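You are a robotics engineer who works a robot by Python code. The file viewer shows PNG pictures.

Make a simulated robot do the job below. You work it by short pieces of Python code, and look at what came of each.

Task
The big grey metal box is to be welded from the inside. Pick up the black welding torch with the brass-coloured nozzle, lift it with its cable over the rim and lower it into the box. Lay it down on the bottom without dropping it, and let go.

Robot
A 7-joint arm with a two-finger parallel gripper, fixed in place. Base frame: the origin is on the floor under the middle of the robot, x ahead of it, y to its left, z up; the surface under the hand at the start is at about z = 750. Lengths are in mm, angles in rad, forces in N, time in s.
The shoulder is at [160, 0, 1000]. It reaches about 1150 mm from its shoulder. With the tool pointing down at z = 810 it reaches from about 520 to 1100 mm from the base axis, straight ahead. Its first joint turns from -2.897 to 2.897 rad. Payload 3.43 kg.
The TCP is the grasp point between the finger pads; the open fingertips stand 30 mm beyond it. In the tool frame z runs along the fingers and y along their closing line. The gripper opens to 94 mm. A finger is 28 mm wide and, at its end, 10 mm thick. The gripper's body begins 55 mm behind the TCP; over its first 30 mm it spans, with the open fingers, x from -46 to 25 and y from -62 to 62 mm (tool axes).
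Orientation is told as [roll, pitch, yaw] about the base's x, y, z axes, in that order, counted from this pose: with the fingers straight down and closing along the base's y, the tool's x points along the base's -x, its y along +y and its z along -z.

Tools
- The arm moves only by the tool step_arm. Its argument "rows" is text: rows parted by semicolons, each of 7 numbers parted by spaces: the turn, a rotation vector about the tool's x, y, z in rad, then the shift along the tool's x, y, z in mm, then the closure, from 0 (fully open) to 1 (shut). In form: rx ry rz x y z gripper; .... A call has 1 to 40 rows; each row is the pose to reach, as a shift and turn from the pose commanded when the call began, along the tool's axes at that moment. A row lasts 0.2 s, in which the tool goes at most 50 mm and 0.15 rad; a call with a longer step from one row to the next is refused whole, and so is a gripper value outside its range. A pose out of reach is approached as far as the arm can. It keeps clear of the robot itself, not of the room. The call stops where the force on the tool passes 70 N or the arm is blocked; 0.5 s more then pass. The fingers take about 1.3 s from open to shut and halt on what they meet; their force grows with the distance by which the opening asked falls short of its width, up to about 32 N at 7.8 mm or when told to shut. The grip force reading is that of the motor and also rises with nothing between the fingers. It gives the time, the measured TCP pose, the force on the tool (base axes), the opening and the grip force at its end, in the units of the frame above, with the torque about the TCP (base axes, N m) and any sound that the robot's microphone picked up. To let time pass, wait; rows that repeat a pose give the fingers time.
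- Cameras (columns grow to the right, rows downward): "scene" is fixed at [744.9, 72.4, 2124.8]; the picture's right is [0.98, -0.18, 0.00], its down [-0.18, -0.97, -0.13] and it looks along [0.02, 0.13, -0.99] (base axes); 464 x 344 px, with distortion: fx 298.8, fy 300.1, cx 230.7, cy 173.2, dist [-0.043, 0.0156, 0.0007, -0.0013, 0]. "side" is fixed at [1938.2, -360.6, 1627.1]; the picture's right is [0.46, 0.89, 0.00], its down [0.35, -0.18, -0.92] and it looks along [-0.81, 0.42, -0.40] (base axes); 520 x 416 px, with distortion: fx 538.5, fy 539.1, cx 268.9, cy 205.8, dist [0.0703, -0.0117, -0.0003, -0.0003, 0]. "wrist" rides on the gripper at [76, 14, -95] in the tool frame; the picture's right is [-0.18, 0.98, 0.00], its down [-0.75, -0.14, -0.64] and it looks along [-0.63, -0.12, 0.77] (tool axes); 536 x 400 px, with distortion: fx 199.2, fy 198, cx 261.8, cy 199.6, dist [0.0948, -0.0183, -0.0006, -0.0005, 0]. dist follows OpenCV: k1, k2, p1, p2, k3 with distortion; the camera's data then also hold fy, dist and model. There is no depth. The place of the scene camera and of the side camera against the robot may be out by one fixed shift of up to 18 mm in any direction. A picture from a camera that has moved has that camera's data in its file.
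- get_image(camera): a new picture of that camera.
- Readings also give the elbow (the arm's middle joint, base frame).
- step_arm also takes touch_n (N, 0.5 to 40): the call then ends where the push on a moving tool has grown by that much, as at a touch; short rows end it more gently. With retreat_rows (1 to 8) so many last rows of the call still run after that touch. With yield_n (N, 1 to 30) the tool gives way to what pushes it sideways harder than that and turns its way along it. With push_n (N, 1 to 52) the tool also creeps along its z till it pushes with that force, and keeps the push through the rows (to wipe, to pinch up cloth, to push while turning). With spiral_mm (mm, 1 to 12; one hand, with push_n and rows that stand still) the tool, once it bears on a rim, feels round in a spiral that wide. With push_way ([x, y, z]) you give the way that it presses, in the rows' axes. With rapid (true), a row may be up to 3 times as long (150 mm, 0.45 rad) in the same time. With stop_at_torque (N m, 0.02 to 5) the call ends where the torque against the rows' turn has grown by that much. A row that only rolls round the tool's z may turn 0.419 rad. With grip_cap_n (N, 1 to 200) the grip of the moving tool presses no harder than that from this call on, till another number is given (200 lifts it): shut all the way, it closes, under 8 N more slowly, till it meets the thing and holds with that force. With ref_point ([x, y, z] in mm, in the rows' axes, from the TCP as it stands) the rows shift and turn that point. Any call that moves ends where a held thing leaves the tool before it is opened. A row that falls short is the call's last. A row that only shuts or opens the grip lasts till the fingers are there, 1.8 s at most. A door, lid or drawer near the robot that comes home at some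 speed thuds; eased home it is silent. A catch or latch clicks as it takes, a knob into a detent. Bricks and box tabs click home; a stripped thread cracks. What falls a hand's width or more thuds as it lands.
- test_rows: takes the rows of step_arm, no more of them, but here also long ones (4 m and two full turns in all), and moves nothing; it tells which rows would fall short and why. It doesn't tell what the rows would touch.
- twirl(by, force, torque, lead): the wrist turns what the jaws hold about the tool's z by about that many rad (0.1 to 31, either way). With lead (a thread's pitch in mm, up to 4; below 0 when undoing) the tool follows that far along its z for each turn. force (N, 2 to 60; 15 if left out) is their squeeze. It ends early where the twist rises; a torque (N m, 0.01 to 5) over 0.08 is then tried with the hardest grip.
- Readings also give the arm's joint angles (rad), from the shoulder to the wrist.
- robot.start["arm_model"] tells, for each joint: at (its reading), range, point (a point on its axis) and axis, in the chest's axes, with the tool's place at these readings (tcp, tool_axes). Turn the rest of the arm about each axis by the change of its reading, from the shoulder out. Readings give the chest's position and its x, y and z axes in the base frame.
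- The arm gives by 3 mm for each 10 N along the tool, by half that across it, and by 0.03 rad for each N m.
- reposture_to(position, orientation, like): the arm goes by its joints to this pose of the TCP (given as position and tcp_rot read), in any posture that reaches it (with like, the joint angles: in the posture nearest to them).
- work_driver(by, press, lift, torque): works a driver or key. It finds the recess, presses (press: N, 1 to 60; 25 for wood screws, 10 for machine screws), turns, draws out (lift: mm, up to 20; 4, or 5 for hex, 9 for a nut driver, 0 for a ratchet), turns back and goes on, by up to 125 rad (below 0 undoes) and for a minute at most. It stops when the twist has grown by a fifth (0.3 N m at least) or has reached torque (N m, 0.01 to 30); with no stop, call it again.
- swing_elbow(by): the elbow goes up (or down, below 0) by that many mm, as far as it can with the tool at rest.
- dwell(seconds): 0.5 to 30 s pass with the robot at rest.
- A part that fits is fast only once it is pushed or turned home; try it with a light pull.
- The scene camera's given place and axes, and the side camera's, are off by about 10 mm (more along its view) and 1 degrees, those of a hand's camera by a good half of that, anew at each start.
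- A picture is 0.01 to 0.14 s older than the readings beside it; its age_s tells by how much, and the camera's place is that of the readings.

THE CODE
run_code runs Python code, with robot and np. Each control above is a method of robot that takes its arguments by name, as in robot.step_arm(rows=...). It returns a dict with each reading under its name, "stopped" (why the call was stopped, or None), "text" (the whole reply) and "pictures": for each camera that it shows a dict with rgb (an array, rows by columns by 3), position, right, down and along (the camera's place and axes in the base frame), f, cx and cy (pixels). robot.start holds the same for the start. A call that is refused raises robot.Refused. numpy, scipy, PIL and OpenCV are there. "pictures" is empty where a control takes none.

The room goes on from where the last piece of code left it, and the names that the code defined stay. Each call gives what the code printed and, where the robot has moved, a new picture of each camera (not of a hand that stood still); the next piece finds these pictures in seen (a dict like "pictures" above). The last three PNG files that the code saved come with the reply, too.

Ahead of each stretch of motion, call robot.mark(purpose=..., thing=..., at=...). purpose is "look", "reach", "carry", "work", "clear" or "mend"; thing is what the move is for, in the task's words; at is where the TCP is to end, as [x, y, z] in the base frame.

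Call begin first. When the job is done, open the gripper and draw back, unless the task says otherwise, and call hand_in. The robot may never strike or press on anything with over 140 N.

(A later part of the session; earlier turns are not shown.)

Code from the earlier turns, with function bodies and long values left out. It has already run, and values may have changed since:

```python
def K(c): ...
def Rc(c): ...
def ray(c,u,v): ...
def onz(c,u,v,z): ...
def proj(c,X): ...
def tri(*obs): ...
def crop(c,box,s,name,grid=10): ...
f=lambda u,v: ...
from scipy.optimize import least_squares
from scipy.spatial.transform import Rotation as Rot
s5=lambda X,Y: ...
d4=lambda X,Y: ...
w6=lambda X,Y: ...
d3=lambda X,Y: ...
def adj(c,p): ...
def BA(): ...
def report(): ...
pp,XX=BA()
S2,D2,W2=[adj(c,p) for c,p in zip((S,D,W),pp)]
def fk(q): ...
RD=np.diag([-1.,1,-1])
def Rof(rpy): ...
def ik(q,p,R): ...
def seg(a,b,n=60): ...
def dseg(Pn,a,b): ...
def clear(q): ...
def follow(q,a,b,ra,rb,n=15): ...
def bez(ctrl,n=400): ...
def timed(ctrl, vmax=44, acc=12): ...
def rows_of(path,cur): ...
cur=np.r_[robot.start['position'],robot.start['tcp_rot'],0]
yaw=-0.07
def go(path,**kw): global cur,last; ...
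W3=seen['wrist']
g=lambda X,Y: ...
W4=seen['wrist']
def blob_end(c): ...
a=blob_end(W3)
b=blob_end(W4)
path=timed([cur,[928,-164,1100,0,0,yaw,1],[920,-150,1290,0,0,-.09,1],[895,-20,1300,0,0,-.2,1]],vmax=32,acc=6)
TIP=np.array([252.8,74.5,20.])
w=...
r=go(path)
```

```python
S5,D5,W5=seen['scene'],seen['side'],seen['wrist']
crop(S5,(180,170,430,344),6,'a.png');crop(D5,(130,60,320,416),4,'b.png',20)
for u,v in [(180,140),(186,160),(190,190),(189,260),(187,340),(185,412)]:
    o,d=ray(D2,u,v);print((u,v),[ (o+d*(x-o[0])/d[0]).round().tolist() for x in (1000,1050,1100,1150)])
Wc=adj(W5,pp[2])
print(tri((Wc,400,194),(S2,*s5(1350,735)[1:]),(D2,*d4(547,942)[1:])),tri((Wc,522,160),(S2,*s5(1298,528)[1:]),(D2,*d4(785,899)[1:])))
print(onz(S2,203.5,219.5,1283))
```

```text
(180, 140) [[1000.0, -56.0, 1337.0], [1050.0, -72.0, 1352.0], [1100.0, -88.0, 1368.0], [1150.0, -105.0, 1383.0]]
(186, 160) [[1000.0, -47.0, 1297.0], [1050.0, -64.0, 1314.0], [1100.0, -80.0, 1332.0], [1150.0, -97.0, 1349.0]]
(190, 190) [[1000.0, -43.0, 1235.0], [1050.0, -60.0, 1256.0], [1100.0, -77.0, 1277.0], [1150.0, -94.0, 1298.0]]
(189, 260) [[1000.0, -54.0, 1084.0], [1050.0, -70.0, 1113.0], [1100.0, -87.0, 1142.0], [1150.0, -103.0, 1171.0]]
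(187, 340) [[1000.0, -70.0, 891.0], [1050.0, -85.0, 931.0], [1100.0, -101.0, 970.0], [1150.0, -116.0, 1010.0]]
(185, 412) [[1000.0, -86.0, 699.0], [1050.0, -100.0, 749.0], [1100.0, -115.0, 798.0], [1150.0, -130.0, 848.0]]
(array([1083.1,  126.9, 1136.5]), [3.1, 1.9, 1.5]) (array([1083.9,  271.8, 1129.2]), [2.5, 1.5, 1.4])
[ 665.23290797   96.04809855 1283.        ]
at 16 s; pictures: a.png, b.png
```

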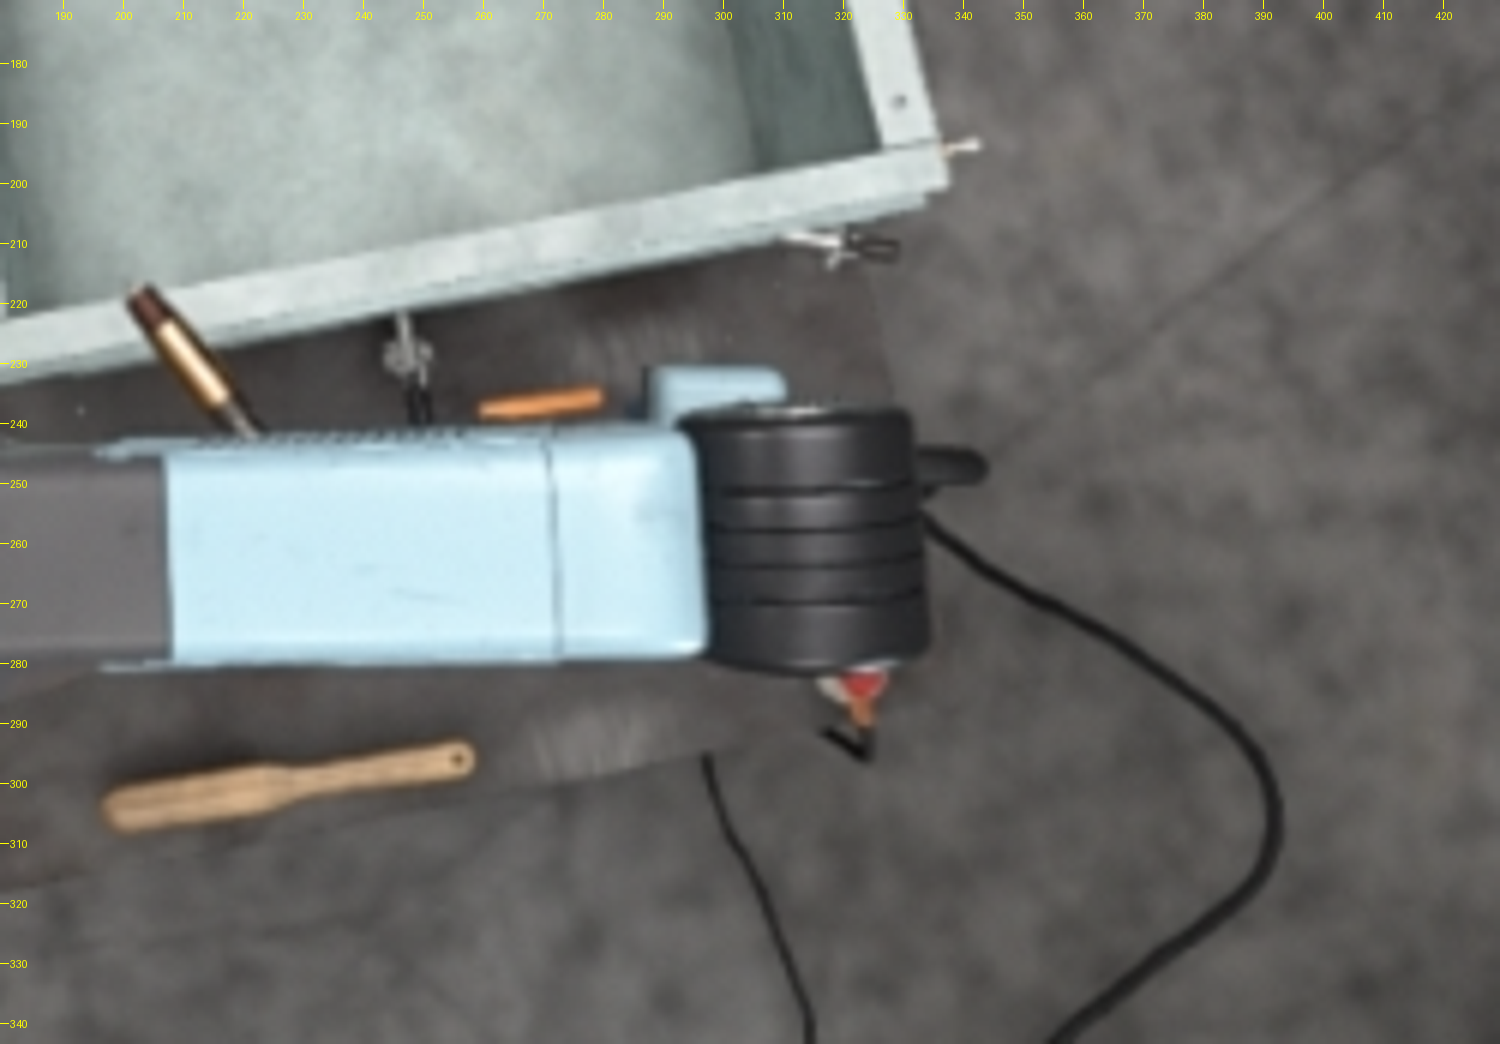

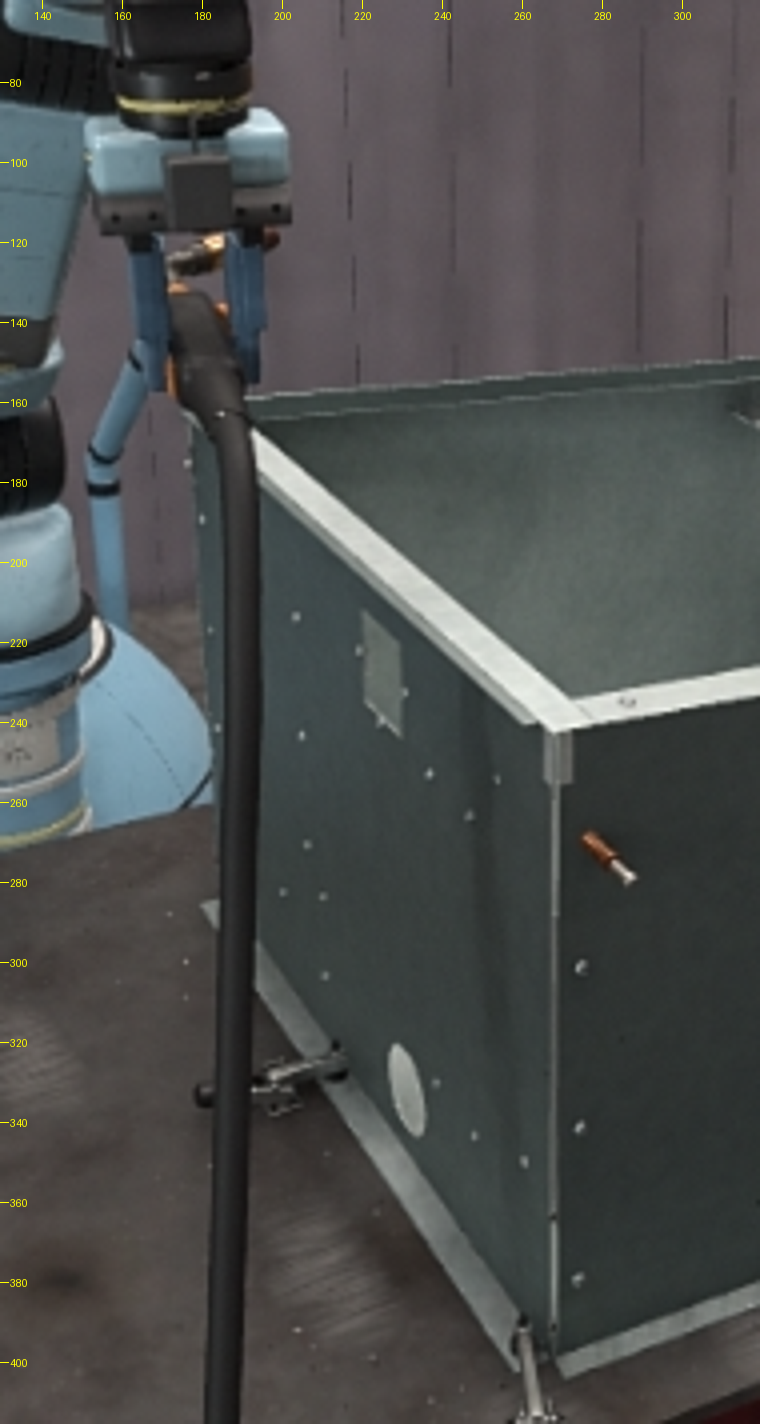

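```python
Y2=-.42
robot.mark(purpose='carry',thing='black welding torch',at=[840,255,1215])
path=timed([cur,[855,90,1310,0,0,-.3,1],[840,250,1320,0,0,Y2,1],[840,255,1215,0,0,Y2,1]],vmax=28,acc=6)
print(robot.test_rows(rows=rows_of(path,cur))['text'])
r=go(path)
q=np.array(r['joint angles'])
for z in (1150,1080,1000,930,860,820,787):
    q=ik(q,np.array([840,255,z]),Rof([0,0,Y2]));print(z,q.round(2),clear(q))
```

```text
every row is in reach
t: 19.4
position: [839.9, 254.7, 1219.0]
tcp_rot: [-0.002, -0.015, -0.433]
wrist_force: [2.0, -4.1, -7.3]
ft_torque: [-0.21, -0.1, -0.54]
grip_width: 36.1
grasp_force: 32.0
joint angles: [-0.585, 0.529, -0.386, 1.134, 0.18, 1.501, 0.672]
elbow: [407.1, 144.5, 1409.4]
joints allow a turn about the tool's z of: [2.618, -4.014]
chest position: [160.5, -0.5, 997.2]
chest axes: [[1.0, 0.0, -0.001], [0.0, 1.0, 0.0], [0.001, 0.0, 1.0]]
stopped: None {'upper': 242, 'elbow': 302, 'e5': 298, 'fore': 308, 'hand': 170}
1150 [-0.59  0.55 -0.37  1.27  0.19  1.36  0.64] {'upper': 238, 'elbow': 296, 'e5': 280, 'fore': 262, 'hand': 149}
1080 [-0.59  0.58 -0.37  1.38  0.21  1.22  0.63] {'upper': 231, 'elbow': 284, 'e5': 254, 'fore': 208, 'hand': 149}
1000 [-0.59  0.63 -0.35  1.47  0.23  1.08  0.61] {'upper': 217, 'elbow': 260, 'e5': 214, 'fore': 163, 'hand': 149}
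930 [-0.58  0.7  -0.33  1.53  0.26  0.96  0.59] {'upper': 199, 'elbow': 231, 'e5': 176, 'fore': 144, 'hand': 149}
860 [-0.56  0.78 -0.31  1.56  0.29  0.85  0.57] {'upper': 170, 'elbow': 196, 'e5': 137, 'fore': 124, 'hand': 167}
820 [-0.55  0.83 -0.29  1.57  0.3   0.79  0.55] {'upper': 151, 'elbow': 173, 'e5': 116, 'fore': 110, 'hand': 188}
787 [-0.54  0.87 -0.28  1.57  0.32  0.74  0.54] {'upper': 133, 'elbow': 153, 'e5': 100, 'fore': 99, 'hand': 210}
at 20 s; pictures: scene, wrist, side
```

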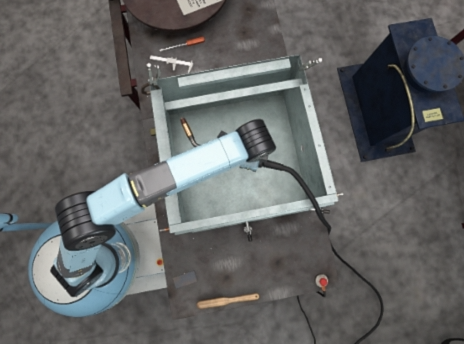

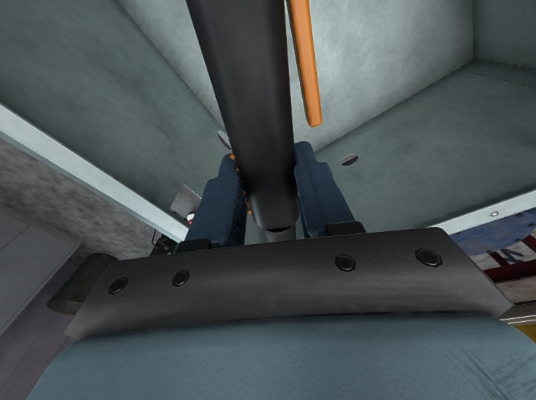

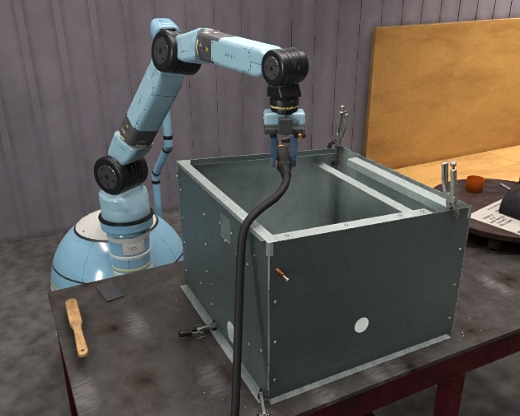

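```python
robot.mark(purpose='carry',thing='black welding torch',at=[830,285,920])
path=timed([cur,[840,255,1100,0,0,-.46,1],[836,265,1010,0,0,-.55,1],[830,285,920,0,0,-.62,1]],vmax=22,acc=5)
print(robot.test_rows(rows=rows_of(path,cur))['text'])
print([ (w[:3]+Rof(w[3:6])@TIP).round().tolist() for w in path[::2]])
r=go(path)
q=np.array(r['joint angles'])
for z in (860,820,787):
    q=ik(q,np.array([830,285,z]),Rof([0,0,-.62]));print(z,q.round(2),clear(q))
```

```text
every row is in reach
[[640.0, 426.0, 1190.0], [641.0, 429.0, 1165.0], [645.0, 434.0, 1123.0], [649.0, 442.0, 1079.0], [653.0, 451.0, 1036.0], [658.0, 463.0, 992.0], [663.0, 476.0, 949.0], [666.0, 487.0, 915.0], [668.0, 493.0, 900.0]]
t: 23.4
position: [831.6, 283.6, 928.0]
tcp_rot: [0.008, -0.033, -0.626]
wrist_force: [4.7, -4.7, 3.6]
ft_torque: [-0.54, -0.85, -0.26]
grip_width: 35.9
grasp_force: 31.9
joint angles: [-0.656, 0.7, -0.379, 1.538, 0.274, 0.934, 0.826]
elbow: [449.5, 203.1, 1354.4]
joints allow a turn about the tool's z of: [2.618, -4.712]
chest position: [160.7, 0.2, 998.8]
chest axes: [[1.0, 0.0, -0.0007], [0.0, 1.0, 0.0002], [0.0007, -0.0002, 1.0]]
stopped: None {'upper': 207, 'elbow': 238, 'e5': 177, 'fore': 147, 'hand': 180}
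860 [-0.62  0.79 -0.34  1.56  0.32  0.86  0.79] {'upper': 175, 'elbow': 198, 'e5': 134, 'fore': 117, 'hand': 194}
820 [-0.61  0.84 -0.32  1.56  0.33  0.8   0.78] {'upper': 156, 'elbow': 175, 'e5': 111, 'fore': 102, 'hand': 213}
787 [-0.6   0.88 -0.31  1.57  0.35  0.75  0.77] {'upper': 138, 'elbow': 154, 'e5': 94, 'fore': 91, 'hand': 232}
at 23 s; pictures: scene, wrist, side
```

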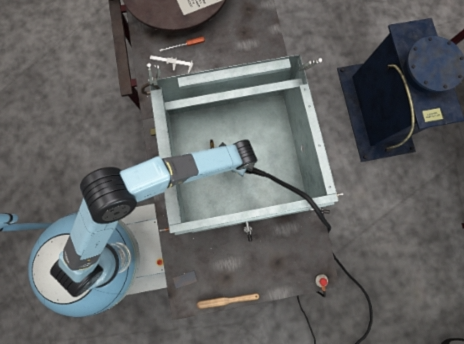

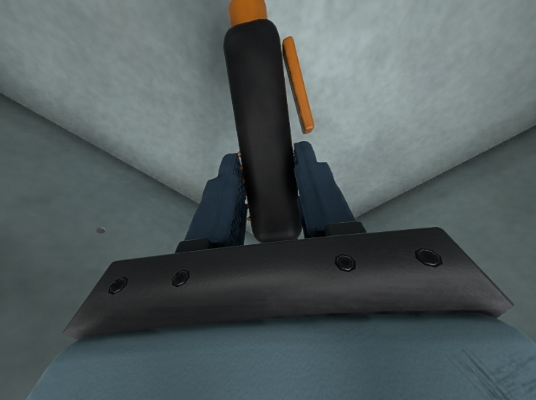

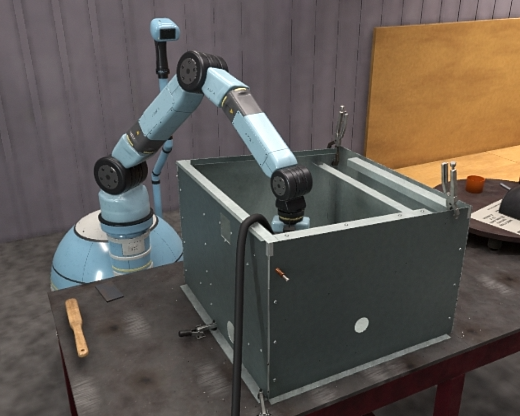

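```python
S6,D6,W6=seen['scene'],seen['side'],seen['wrist']
crop(W6,(170,0,370,250),6,'a.png');crop(S6,(170,110,370,280),7,'b.png');crop(D6,(150,130,400,330),6,'c.png',20)
def toolcam(c,p,rpy):
    R=Rof(rpy);c=dict(c);c['position']=R.T@(np.array(c['position'])-p)
    for k in('right','down','along'):c[k]=R.T@np.array(c[k])
    return c
pg=np.array([931.2,-168.3,783.9]);rg=[0.004,0.006,-0.068]
WT=toolcam(W4,pg,rg);print(WT['position'])
te=Rof(rg).T@(np.array([898.3,-130.7,772.6])-pg);tf=Rof(rg).T@(onz(W3,*g(665,45),772.6)-pg);print(te,tf)
def ony(u,v,y):
    o,d=ray(WT,u,v);return o+d*(y-o[1])/d[1]
def trig(c):
    im=c['rgb'].astype(int);m=((im[...,0]-im[...,2]>55)&(im[...,0]>100)).astype(np.uint8);m[:,:275]=0;m[:,345:]=0;m[200:]=0
    ys,xs=np.nonzero(m);k=ys>=ys.max()-2;k2=ys<=ys.min()+3;return (xs[k].mean(),ys.max()),(xs[k2].mean(),ys.min())
a,b=trig(W6);print(a,b,trig(W3),trig(W4));A=ony(*a,te[1]);B=ony(*b,tf[1]);print(A,B,np.linalg.norm(A-B),np.degrees(np.arctan2(B[2]-A[2],B[0]-A[0])))
```

```text
[ 78.34612302  15.02883058 -94.87227866]
[35.31035811 35.23129566 11.65308613] [88.57344853 29.1642931  11.94840292]
(np.float64(307.8), np.int64(131)) (np.float64(288.7586206896552), np.int64(37)) ((np.float64(295.2352941176471), np.int64(95)), (np.float64(281.6), np.int64(5))) ((np.float64(314.9642857142857), np.int64(126)), (np.float64(300.12), np.int64(0)))
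[22.92939921 35.23129566 35.75047516] [69.95186013 29.1642931  57.72378348] 52.25654628110404 25.04639654525186
at 23 s; pictures: a.png, b.png, c.png
```

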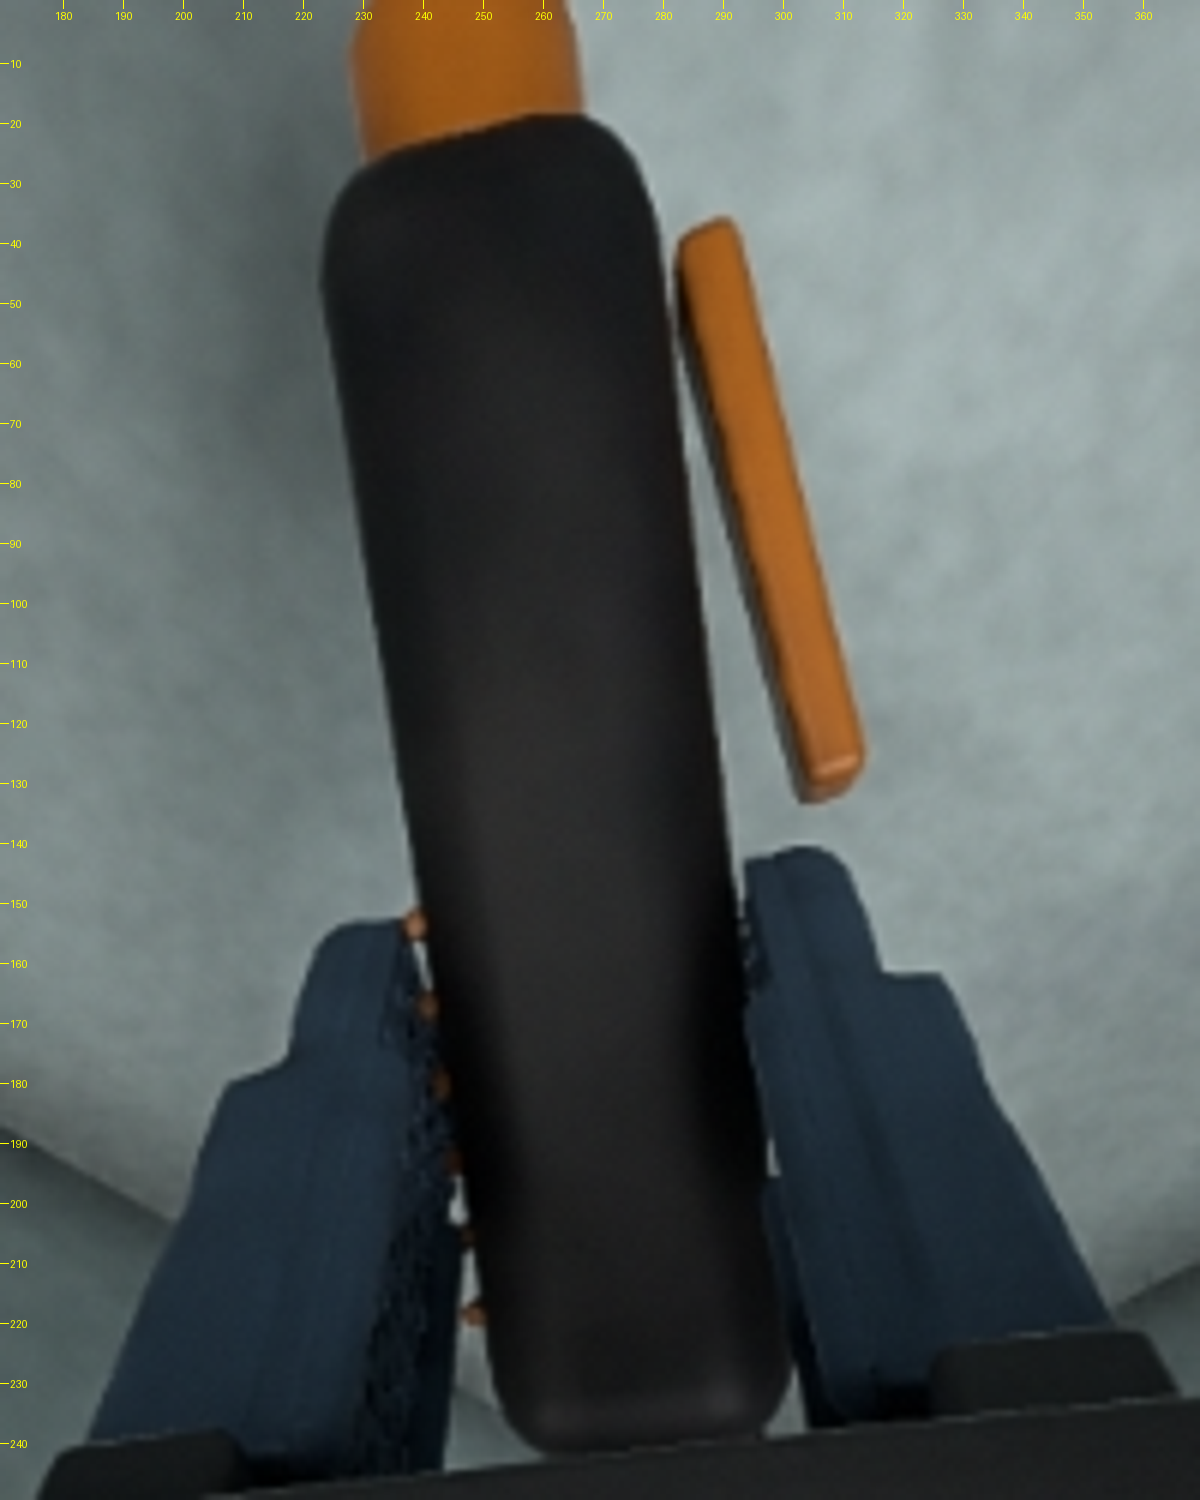

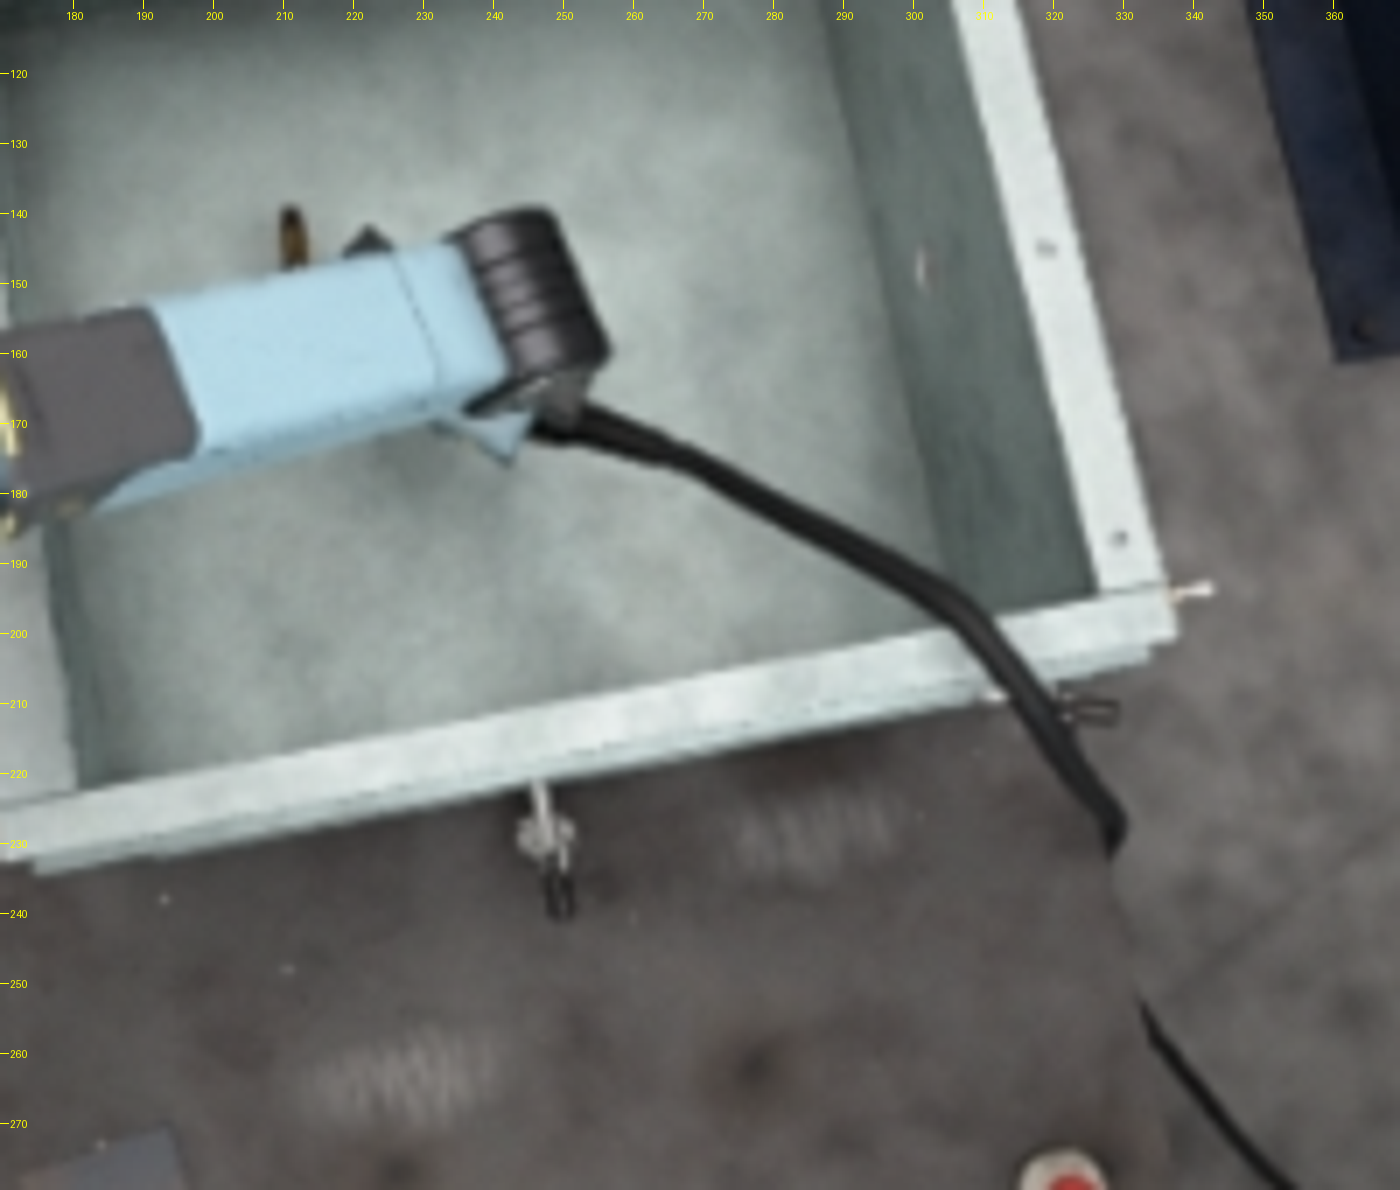

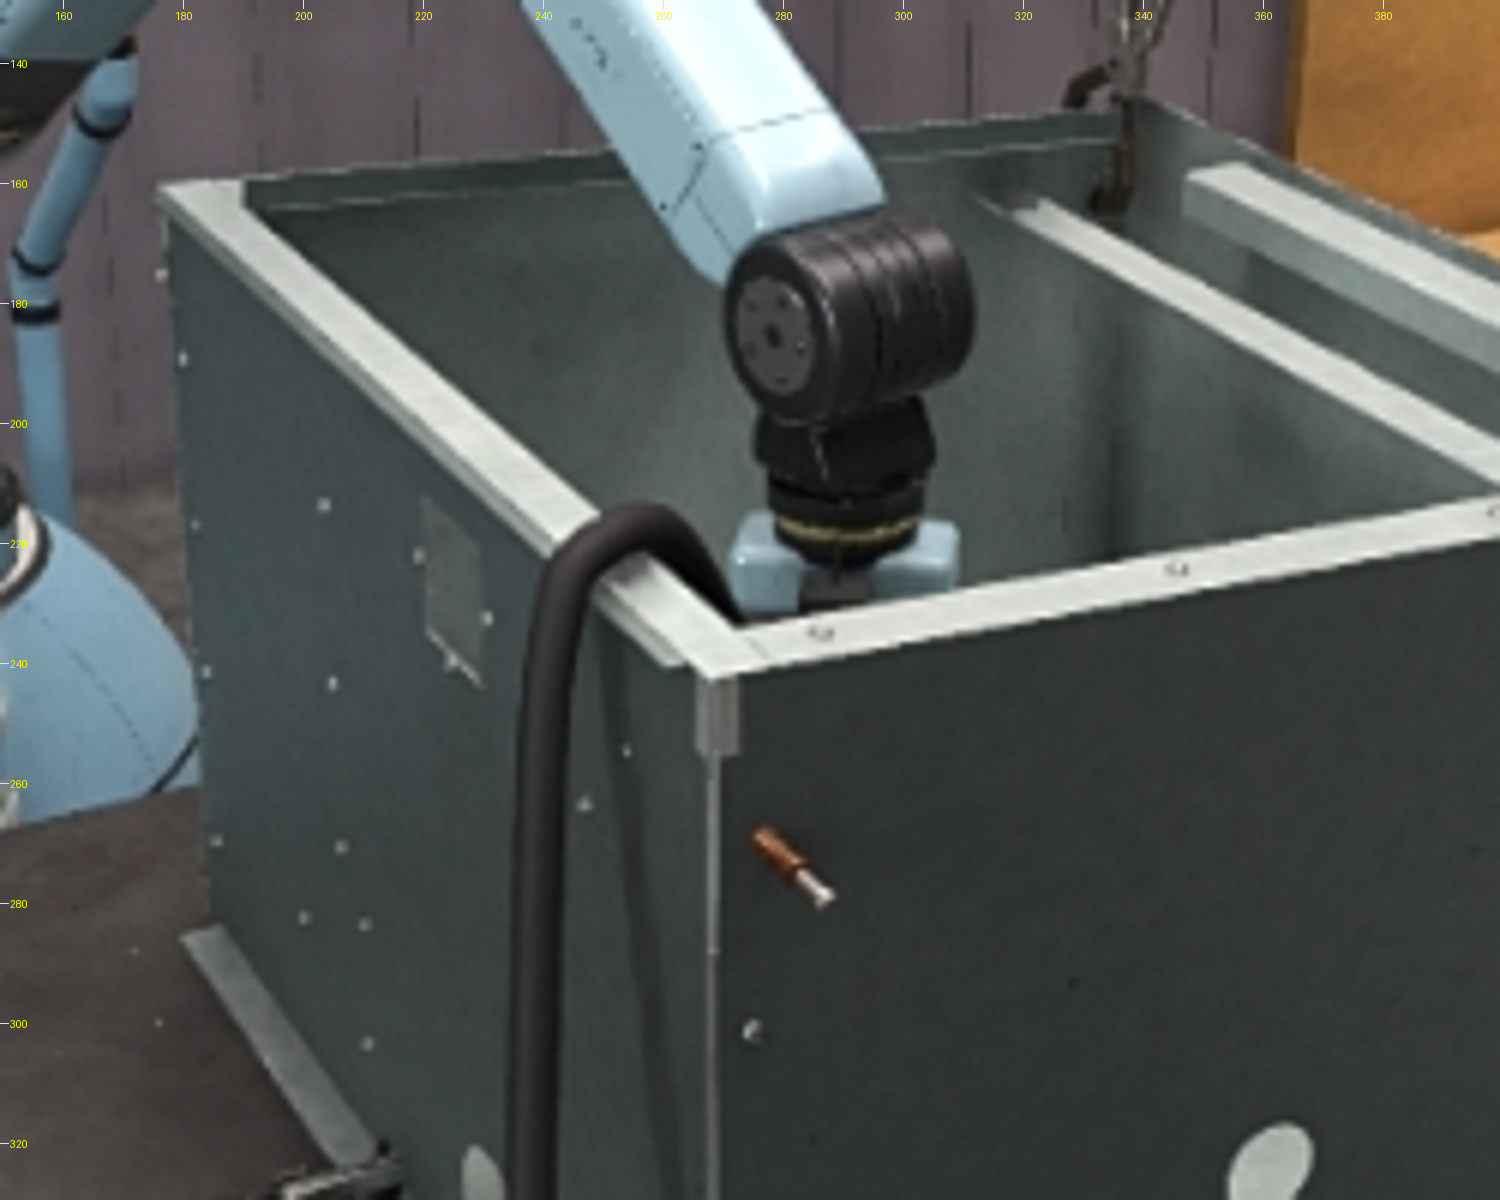

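```python
f3=[(447,701),(463,762),(474,817),(487,869),(498,918),(509,964),(737,575),(780,563)]
f4=[(375,945),(401,1025),(425,1098),(444,1165),(463,1226),(480,1281),(848,765),(917,745)]
FT=[Rof(rg).T@(tri((W3,*g(*a)),(W4,*g(*b)))[0]-pg) for a,b in zip(f3,f4)]
FT+= [Rof(rg).T@(onz(W3,*g(*a),772.6)-pg) for a in [(640,45),(690,30)]]
FT=np.array(FT);print(FT.round(1))
PV=np.array([0,0,19.])
def fitpose(fx):
    idx=[i for i,a in enumerate(fx) if a is not None];uv=np.array([g(*fx[i]) for i in idx])
    def T(x,X): return (X-PV)@Rot.from_rotvec(x[:3]).as_matrix().T+PV+x[3:]
    o=least_squares(lambda x:np.r_[(proj(WT,T(x,FT[idx]))-uv).ravel(),x[0]/.05,x[2]/.02,x[4]/1],np.zeros(6))
    print('rot deg',np.degrees(o.x[:3]).round(1),'shift',o.x[3:].round(1),'cost',round(o.cost,2),'trigger end',T(o.x,FT[6]).round(1));return lambda X:T(o.x,X)
T6=fitpose([(414,925),(428,1005),(441,1082),(453,1160),(463,1238),(472,1313),(812,772),(863,755),(680,238),(730,216)])
p=np.array(last['position']);R=Rof(last['tcp_rot']);tip=p+R@T6(TIP);print(tip,proj(S2,tip),onz(S2,211,139.5,tip[2]))
```

```text
[[ 26.9 -12.    9.5]
 [ 17.5 -12.   10.1]
 [  8.4 -12.    9.8]
 [ -0.2 -11.9   9. ]
 [ -9.2 -11.9   8.7]
 [-18.2 -11.9   8.7]
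 [ 34.9  33.2  11.9]
 [ 34.7  39.6  13.9]
 [ 89.1  26.4  11.9]
 [ 89.2  32.   12. ]]
rot deg [ -1.1 -36.2  -0.8] shift [-7.   0.3  0.9] cost 3.85 trigger end [25.9 33.  34.3]
[719.5721175  456.39156011 753.08605413] [[211.6945256  140.40164161]] [717.20203574 461.30222202 753.08605413]
at 23 s; pictures: none, as the robot has not moved
```

```python
q6=np.array(last['joint angles'])
def Rt(yw,tl): return Rof([0,0,yw])@Rot.from_rotvec([0,tl,0]).as_matrix()
def rpy(R): return Rot.from_matrix(R@RD.T).as_euler('xyz')
print((Rt(-.62,.6)@T6(TIP)).round(),(Rt(-.62,.6)@T6(PV)).round())
# near rim inner edge from the start wrist picture and scene
for u,v in [(780,975),(1238,882)]: print('lip top',onz(W2,*w6(u,v)[1:],1133).round())
print(tri((W2,*w6(780,975)[1:]),(S2,*s5(606,914)[1:]),(D2,*d4(161,639)[1:])))
for tl,z in ((.6,779),(.4,782),(0,785)):
  for x,y,yw in [(740,380,-.62),(760,360,-.62),(770,370,-.7),(790,360,-.8),(780,330,-.62),(800,310,-.62),(810,285,-.7),(820,270,-.8),(830,285,-.62)]:
    q=q6.copy()
    for s in np.linspace(0,1,8): q=ik(q,np.array([830,285,920])*(1-s)+s*np.array([x,y,z]),Rt(-.62*(1-s)+yw*s,tl*s))
    R=Rt(yw,tl);Rl=Rof([0,0,yw]);c=np.array([x,y,z])+R@T6(PV);tail=c+Rl@[-103,0,0]
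    print(tl,(x,y,yw),q.round(2),clear(q),'tip',(c+Rl@[253,75,0]).round(),'len',round(np.linalg.norm(tail-[1020,106,1148])))
crop(D6,(80,30,330,250),6,'a.png',20)
print(proj(D2,fk(q6)[2]).round(1),((fk(q6)[2]-D2['position'])@D2['along']).round())
```

```text
[-168.  210.  -28.] [ -4.   3. -20.]
lip top [ 582.  101. 1133.]
lip top [ 575.  273. 1133.]
(array([ 577.1,  104.4, 1146.9]), [2.2, 2.7, 1.9])
0.6 (740, 380, -0.62) [-0.47  0.94 -0.05  1.51  0.63  1.12  0.65] {'upper': 100, 'elbow': 126, 'e5': 83, 'fore': 91, 'hand': 243} tip [573. 591. 759.] len 489
0.6 (760, 360, -0.62) [-0.44  0.96 -0.06  1.47  0.61  1.15  0.63] {'upper': 91, 'elbow': 118, 'e5': 85, 'fore': 100, 'hand': 258} tip [593. 571. 759.] len 472
0.6 (770, 370, -0.7) [-0.44  0.96 -0.07  1.45  0.65  1.13  0.69] {'upper': 88, 'elbow': 115, 'e5': 84, 'fore': 101, 'hand': 256} tip [621. 594. 759.] len 472
0.6 (790, 360, -0.8) [-0.42  0.97 -0.08  1.44  0.69  1.11  0.73] {'upper': 83, 'elbow': 111, 'e5': 85, 'fore': 107, 'hand': 257} tip [664. 598. 759.] len 460
0.6 (780, 330, -0.62) [-0.4   0.97 -0.08  1.44  0.6   1.18  0.6 ] {'upper': 82, 'elbow': 112, 'e5': 87, 'fore': 105, 'hand': 248} tip [613. 541. 759.] len 453
0.6 (800, 310, -0.62) [-0.37  0.99 -0.09  1.4   0.58  1.22  0.59] {'upper': 72, 'elbow': 103, 'e5': 86, 'fore': 90, 'hand': 236} tip [633. 521. 759.] len 439
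0.6 (810, 285, -0.7) [-0.34  0.98 -0.1   1.42  0.61  1.2   0.61] {'upper': 71, 'elbow': 106, 'e5': 71, 'fore': 69, 'hand': 218} tip [661. 509. 759.] len 428
0.6 (820, 270, -0.8) [-0.31  0.97 -0.11  1.43  0.65  1.17  0.64] {'upper': 71, 'elbow': 107, 'e5': 58, 'fore': 53, 'hand': 208} tip [694. 508. 759.] len 422
0.6 (830, 285, -0.62) [-0.34  1.02 -0.1   1.32  0.57  1.27  0.58] {'upper': 54, 'elbow': 85, 'e5': 69, 'fore': 71, 'hand': 222} tip [663. 496. 759.] len 423
0.4 (740, 380, -0.62) [-0.56  0.89 -0.12  1.57  0.55  0.96  0.71] {'upper': 131, 'elbow': 152, 'e5': 85, 'fore': 81, 'hand': 213} tip [577. 589. 761.] len 485
0.4 (760, 360, -0.62) [-0.52  0.9  -0.13  1.54  0.54  0.99  0.69] {'upper': 122, 'elbow': 145, 'e5': 89, 'fore': 90, 'hand': 228} tip [597. 569. 761.] len 468
0.4 (770, 370, -0.7) [-0.53  0.91 -0.13  1.51  0.57  0.98  0.75] {'upper': 118, 'elbow': 140, 'e5': 88, 'fore': 90, 'hand': 224} tip [624. 591. 761.] len 468
0.4 (790, 360, -0.8) [-0.51  0.92 -0.15  1.49  0.6   0.98  0.81] {'upper': 111, 'elbow': 133, 'e5': 90, 'fore': 95, 'hand': 236} tip [667. 595. 761.] len 456
0.4 (780, 330, -0.62) [-0.48  0.91 -0.14  1.52  0.53  1.02  0.65] {'upper': 113, 'elbow': 138, 'e5': 94, 'fore': 98, 'hand': 245} tip [617. 539. 761.] len 449
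0.4 (800, 310, -0.62) [-0.45  0.93 -0.15  1.48  0.52  1.05  0.64] {'upper': 103, 'elbow': 128, 'e5': 95, 'fore': 105, 'hand': 231} tip [637. 519. 761.] len 435
0.4 (810, 285, -0.7) [-0.42  0.92 -0.16  1.49  0.54  1.03  0.65] {'upper': 102, 'elbow': 129, 'e5': 98, 'fore': 98, 'hand': 212} tip [664. 506. 761.] len 424
0.4 (820, 270, -0.8) [-0.4   0.92 -0.17  1.5   0.58  1.02  0.7 ] {'upper': 100, 'elbow': 128, 'e5': 94, 'fore': 84, 'hand': 200} tip [697. 505. 761.] len 418
0.4 (830, 285, -0.62) [-0.41  0.96 -0.16  1.41  0.5   1.1   0.62] {'upper': 86, 'elbow': 112, 'e5': 93, 'fore': 99, 'hand': 215} tip [667. 494. 761.] len 419
0 (740, 380, -0.62) [-0.79  0.83 -0.3   1.68  0.36  0.69  0.92] {'upper': 185, 'elbow': 196, 'e5': 97, 'fore': 43, 'hand': 167} tip [584. 584. 765.] len 476
0 (760, 360, -0.62) [-0.75  0.84 -0.3   1.66  0.35  0.7   0.89] {'upper': 174, 'elbow': 188, 'e5': 92, 'fore': 55, 'hand': 180} tip [604. 564. 765.] len 460
0 (770, 370, -0.7) [-0.76  0.86 -0.32  1.61  0.37  0.73  0.96] {'upper': 169, 'elbow': 180, 'e5': 87, 'fore': 56, 'hand': 173} tip [630. 586. 765.] len 460
0 (790, 360, -0.8) [-0.75  0.88 -0.35  1.57  0.39  0.75  1.03] {'upper': 158, 'elbow': 169, 'e5': 82, 'fore': 64, 'hand': 180} tip [673. 589. 765.] len 448
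0 (780, 330, -0.62) [-0.7   0.84 -0.3   1.65  0.35  0.7   0.84] {'upper': 165, 'elbow': 181, 'e5': 91, 'fore': 67, 'hand': 203} tip [624. 534. 765.] len 441
0 (800, 310, -0.62) [-0.66  0.86 -0.3   1.62  0.35  0.72  0.8 ] {'upper': 154, 'elbow': 171, 'e5': 90, 'fore': 77, 'hand': 219} tip [644. 514. 765.] len 428
0 (810, 285, -0.7) [-0.63  0.86 -0.32  1.63  0.37  0.72  0.83] {'upper': 150, 'elbow': 167, 'e5': 92, 'fore': 83, 'hand': 234} tip [670. 501. 765.] len 417
0 (820, 270, -0.8) [-0.62  0.87 -0.34  1.61  0.4   0.73  0.89] {'upper': 145, 'elbow': 160, 'e5': 93, 'fore': 87, 'hand': 222} tip [703. 499. 765.] len 411
0 (830, 285, -0.62) [-0.6   0.88 -0.31  1.57  0.35  0.75  0.76] {'upper': 137, 'elbow': 153, 'e5': 93, 'fore': 90, 'hand': 234} tip [674. 489. 765.] len 412
[[125.2 213.3]
 [120.1 170.3]
 [140.2 141.3]
 [201.7  72.2]
 [233.7  96.6]
 [291.4 180.9]
 [291.1 206.6]] [1902. 1838. 1756. 1549. 1475. 1366. 1392.]
at 23 s; pictures: a.png
```

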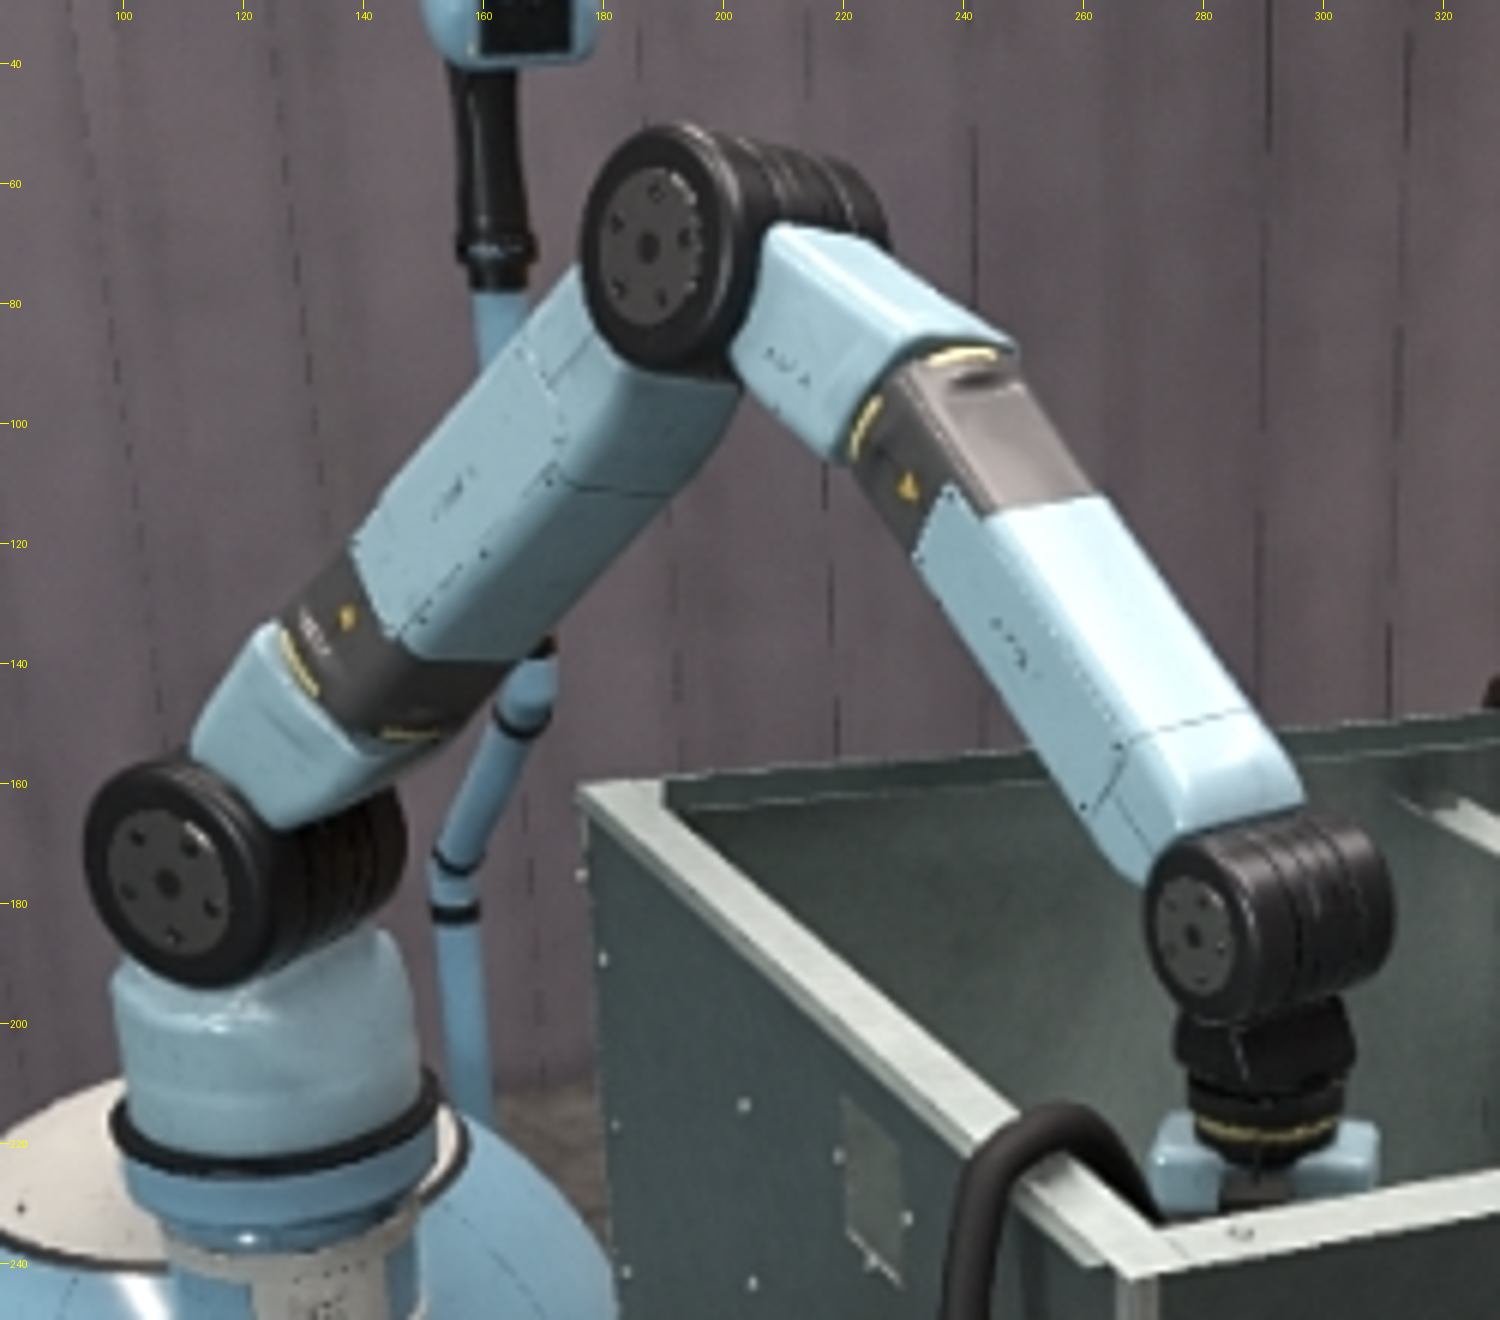

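```python
for nm,c in (('raw',W6),('adj',adj(W6,pp[2]))):
    out=[]
    for (u,v),ax,val in (((0,93),1,79),(g(0,1127),1,79),(g(1200,1265),0,1098),((535,127),0,1098)):
        o,d=ray(c,u,v);out.append((o+d*(val-o[ax])/d[ax]).round().tolist())
    print(nm,out)
o,d=ray(W2,*w6(1010,1267)[1:]);print((o+d*(1098-o[0])/d[0]).round())
TP=T6(TIP);Y3=-.62
tip0=cur[:3]+Rt(Y3,0)@TP;tip1=np.array([593,567,tip0[2]]);print(tip0)
def pose_tip(tp,tl): R=Rt(Y3,tl);return np.r_[tp-R@TP,rpy(R),1]
N=26;path=[]
sm=lambda s:(lambda t:t*t*(3-2*t))(np.clip(s,0,1))
for i in range(1,N+1):
    s=i/N;a=sm(s/.62);tl=.56*sm((s-.08)/.92)
    path.append(pose_tip(tip0*(1-a)+tip1*a+[0,0,10*np.sin(np.pi*min(1,s/.6))],tl))
path=np.array(path);q=q6.copy()
for w in path: q=ik(q,w[:3],Rof(w[3:6]));print(w.round(2),clear(q))
print(robot.test_rows(rows=rows_of(path,cur))['text'])
```

```text
raw [[609.0, 79.0, 741.0], [810.0, 79.0, 743.0], [1098.0, 291.0, 759.0], [1098.0, 495.0, 763.0]]
adj [[604.0, 79.0, 745.0], [804.0, 79.0, 745.0], [1098.0, 288.0, 751.0], [1098.0, 496.0, 755.0]]
[1098.   77.  747.]
[711.54096468 459.30983645 750.92724633]
[828.69 286.19 922.     0.     0.    -0.62   1.  ] {'upper': 201, 'elbow': 231, 'e5': 170, 'fore': 144, 'hand': 181}
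[824.98 289.56 923.92   0.     0.    -0.62   1.  ] {'upper': 204, 'elbow': 234, 'e5': 172, 'fore': 144, 'hand': 184}
[819.54 294.56 925.2    0.     0.    -0.62   1.  ] {'upper': 207, 'elbow': 238, 'e5': 174, 'fore': 143, 'hand': 189}
[813.13 300.6  925.18   0.     0.01  -0.62   1.  ] {'upper': 209, 'elbow': 241, 'e5': 175, 'fore': 141, 'hand': 191}
[805.98 307.43 923.86   0.     0.02  -0.62   1.  ] {'upper': 211, 'elbow': 244, 'e5': 176, 'fore': 139, 'hand': 185}
[798.36 314.8  921.27   0.     0.04  -0.62   1.  ] {'upper': 212, 'elbow': 245, 'e5': 175, 'fore': 136, 'hand': 180}
[790.49 322.48 917.44   0.     0.06  -0.62   1.  ] {'upper': 212, 'elbow': 245, 'e5': 174, 'fore': 132, 'hand': 174}
[782.61 330.24 912.4    0.     0.09  -0.62   1.  ] {'upper': 212, 'elbow': 244, 'e5': 172, 'fore': 128, 'hand': 170}
[774.96 337.84 906.23   0.     0.11  -0.62   1.  ] {'upper': 210, 'elbow': 241, 'e5': 168, 'fore': 124, 'hand': 166}
[767.77 345.04 899.02   0.     0.14  -0.62   1.  ] {'upper': 208, 'elbow': 238, 'e5': 164, 'fore': 120, 'hand': 163}
[761.3  351.61 890.87  -0.     0.18  -0.62   1.  ] {'upper': 205, 'elbow': 233, 'e5': 158, 'fore': 115, 'hand': 161}
[755.79 357.3  881.92   0.     0.21  -0.62   1.  ] {'upper': 199, 'elbow': 226, 'e5': 152, 'fore': 111, 'hand': 161}
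[751.5  361.85 872.33  -0.     0.24  -0.62   1.  ] {'upper': 193, 'elbow': 219, 'e5': 144, 'fore': 108, 'hand': 163}
[748.71 365.01 862.28   0.     0.28  -0.62   1.  ] {'upper': 186, 'elbow': 211, 'e5': 136, 'fore': 104, 'hand': 167}
[747.7  366.5  851.97  -0.     0.31  -0.62   1.  ] {'upper': 177, 'elbow': 201, 'e5': 128, 'fore': 102, 'hand': 174}
[748.78 366.05 842.4    0.     0.35  -0.62   1.  ] {'upper': 167, 'elbow': 192, 'e5': 121, 'fore': 101, 'hand': 183}
[751.15 364.36 834.16  -0.     0.38  -0.62   1.  ] {'upper': 157, 'elbow': 182, 'e5': 114, 'fore': 101, 'hand': 193}
[753.22 362.88 826.19   0.     0.41  -0.62   1.  ] {'upper': 148, 'elbow': 173, 'e5': 109, 'fore': 101, 'hand': 202}
[754.98 361.62 818.64   0.     0.44  -0.62   1.  ] {'upper': 139, 'elbow': 164, 'e5': 105, 'fore': 101, 'hand': 211}
[756.43 360.59 811.64   0.     0.47  -0.62   1.  ] {'upper': 130, 'elbow': 156, 'e5': 102, 'fore': 100, 'hand': 220}
[757.59 359.75 805.33   0.     0.5   -0.62   1.  ] {'upper': 123, 'elbow': 148, 'e5': 99, 'fore': 100, 'hand': 227}
[758.5  359.11 799.87   0.     0.52  -0.62   1.  ] {'upper': 116, 'elbow': 142, 'e5': 96, 'fore': 99, 'hand': 234}
[759.16 358.63 795.38   0.     0.54  -0.62   1.  ] {'upper': 111, 'elbow': 137, 'e5': 94, 'fore': 99, 'hand': 240}
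[759.62 358.31 792.02  -0.     0.55  -0.62   1.  ] {'upper': 106, 'elbow': 133, 'e5': 92, 'fore': 99, 'hand': 244}
[759.89 358.12 789.9    0.     0.56  -0.62   1.  ] {'upper': 104, 'elbow': 131, 'e5': 91, 'fore': 99, 'hand': 247}
[759.98 358.05 789.16   0.     0.56  -0.62   1.  ] {'upper': 103, 'elbow': 130, 'e5': 90, 'fore': 99, 'hand': 247}
every row is in reach
at 24 s; pictures: scene, wrist, side
```

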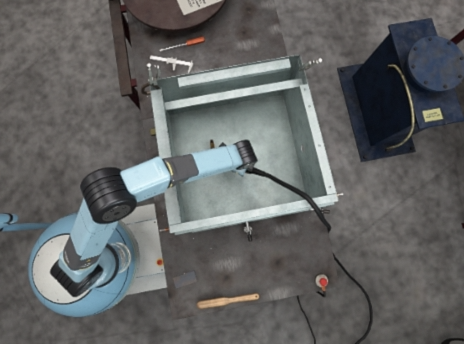

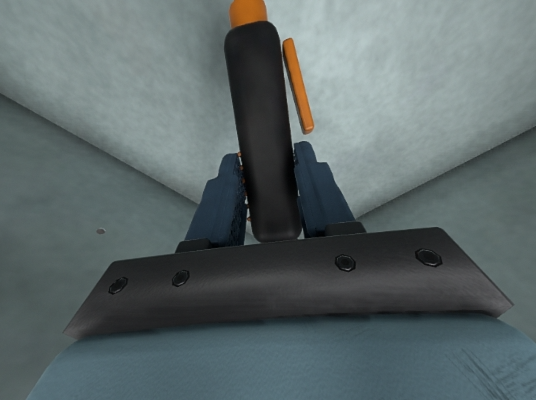

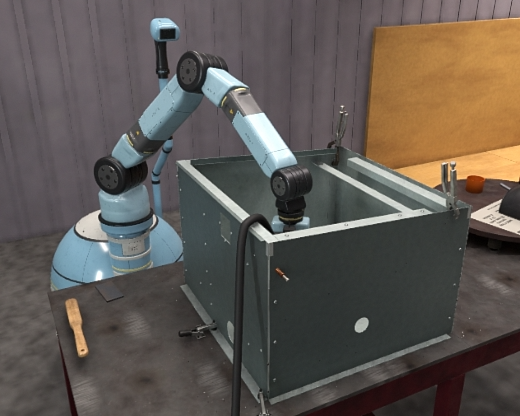

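```python
def ik3(q,p,R,q3):
    def res(x):
        t,Rr,_,_=fk(x);return np.r_[(p-t)/500,Rot.from_matrix(R@Rr.T).as_rotvec(),x[2]-q3]
    return least_squares(res,q).x
ok=True
for q3 in (-.45,-.3,-.15,0,.1):
    c=clear(ik3(q,path[-1][:3],Rof(path[-1][3:6]),q3));print(q3,c)
    ok&=c['upper']>70 and c['elbow']>75 and c['e5']>60 and c['fore']>55
if ok:
    robot.mark(purpose='carry',thing='black welding torch',at=path[-1][:3].round().tolist())
    r=go(path)
```

```text
-0.45 {'upper': 110, 'elbow': 110, 'e5': 66, 'fore': 72, 'hand': 247}
-0.3 {'upper': 109, 'elbow': 120, 'e5': 78, 'fore': 84, 'hand': 247}
-0.15 {'upper': 105, 'elbow': 128, 'e5': 87, 'fore': 95, 'hand': 247}
0 {'upper': 99, 'elbow': 125, 'e5': 94, 'fore': 103, 'hand': 247}
0.1 {'upper': 93, 'elbow': 120, 'e5': 96, 'fore': 106, 'hand': 247}
t: 29.5
position: [764.2, 355.2, 802.3]
tcp_rot: [0.018, 0.571, -0.627]
wrist_force: [6.4, -5.7, 18.0]
ft_torque: [0.44, 0.09, -0.41]
grip_width: 35.9
grasp_force: 31.7
joint angles: [-0.454, 0.906, -0.093, 1.496, 0.621, 1.141, 0.639]
elbow: [540.3, 181.7, 1275.1]
joints allow a turn about the tool's z of: [2.618, -4.712]
chest position: [160.4, 0.0, 998.9]
chest axes: [[1.0, -0.0001, -0.0003], [0.0001, 1.0, 0.0004], [0.0003, -0.0004, 1.0]]
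stopped: None {'upper': 111, 'elbow': 140, 'e5': 98, 'fore': 103, 'hand': 243}
at 30 s; pictures: scene, wrist, side
```

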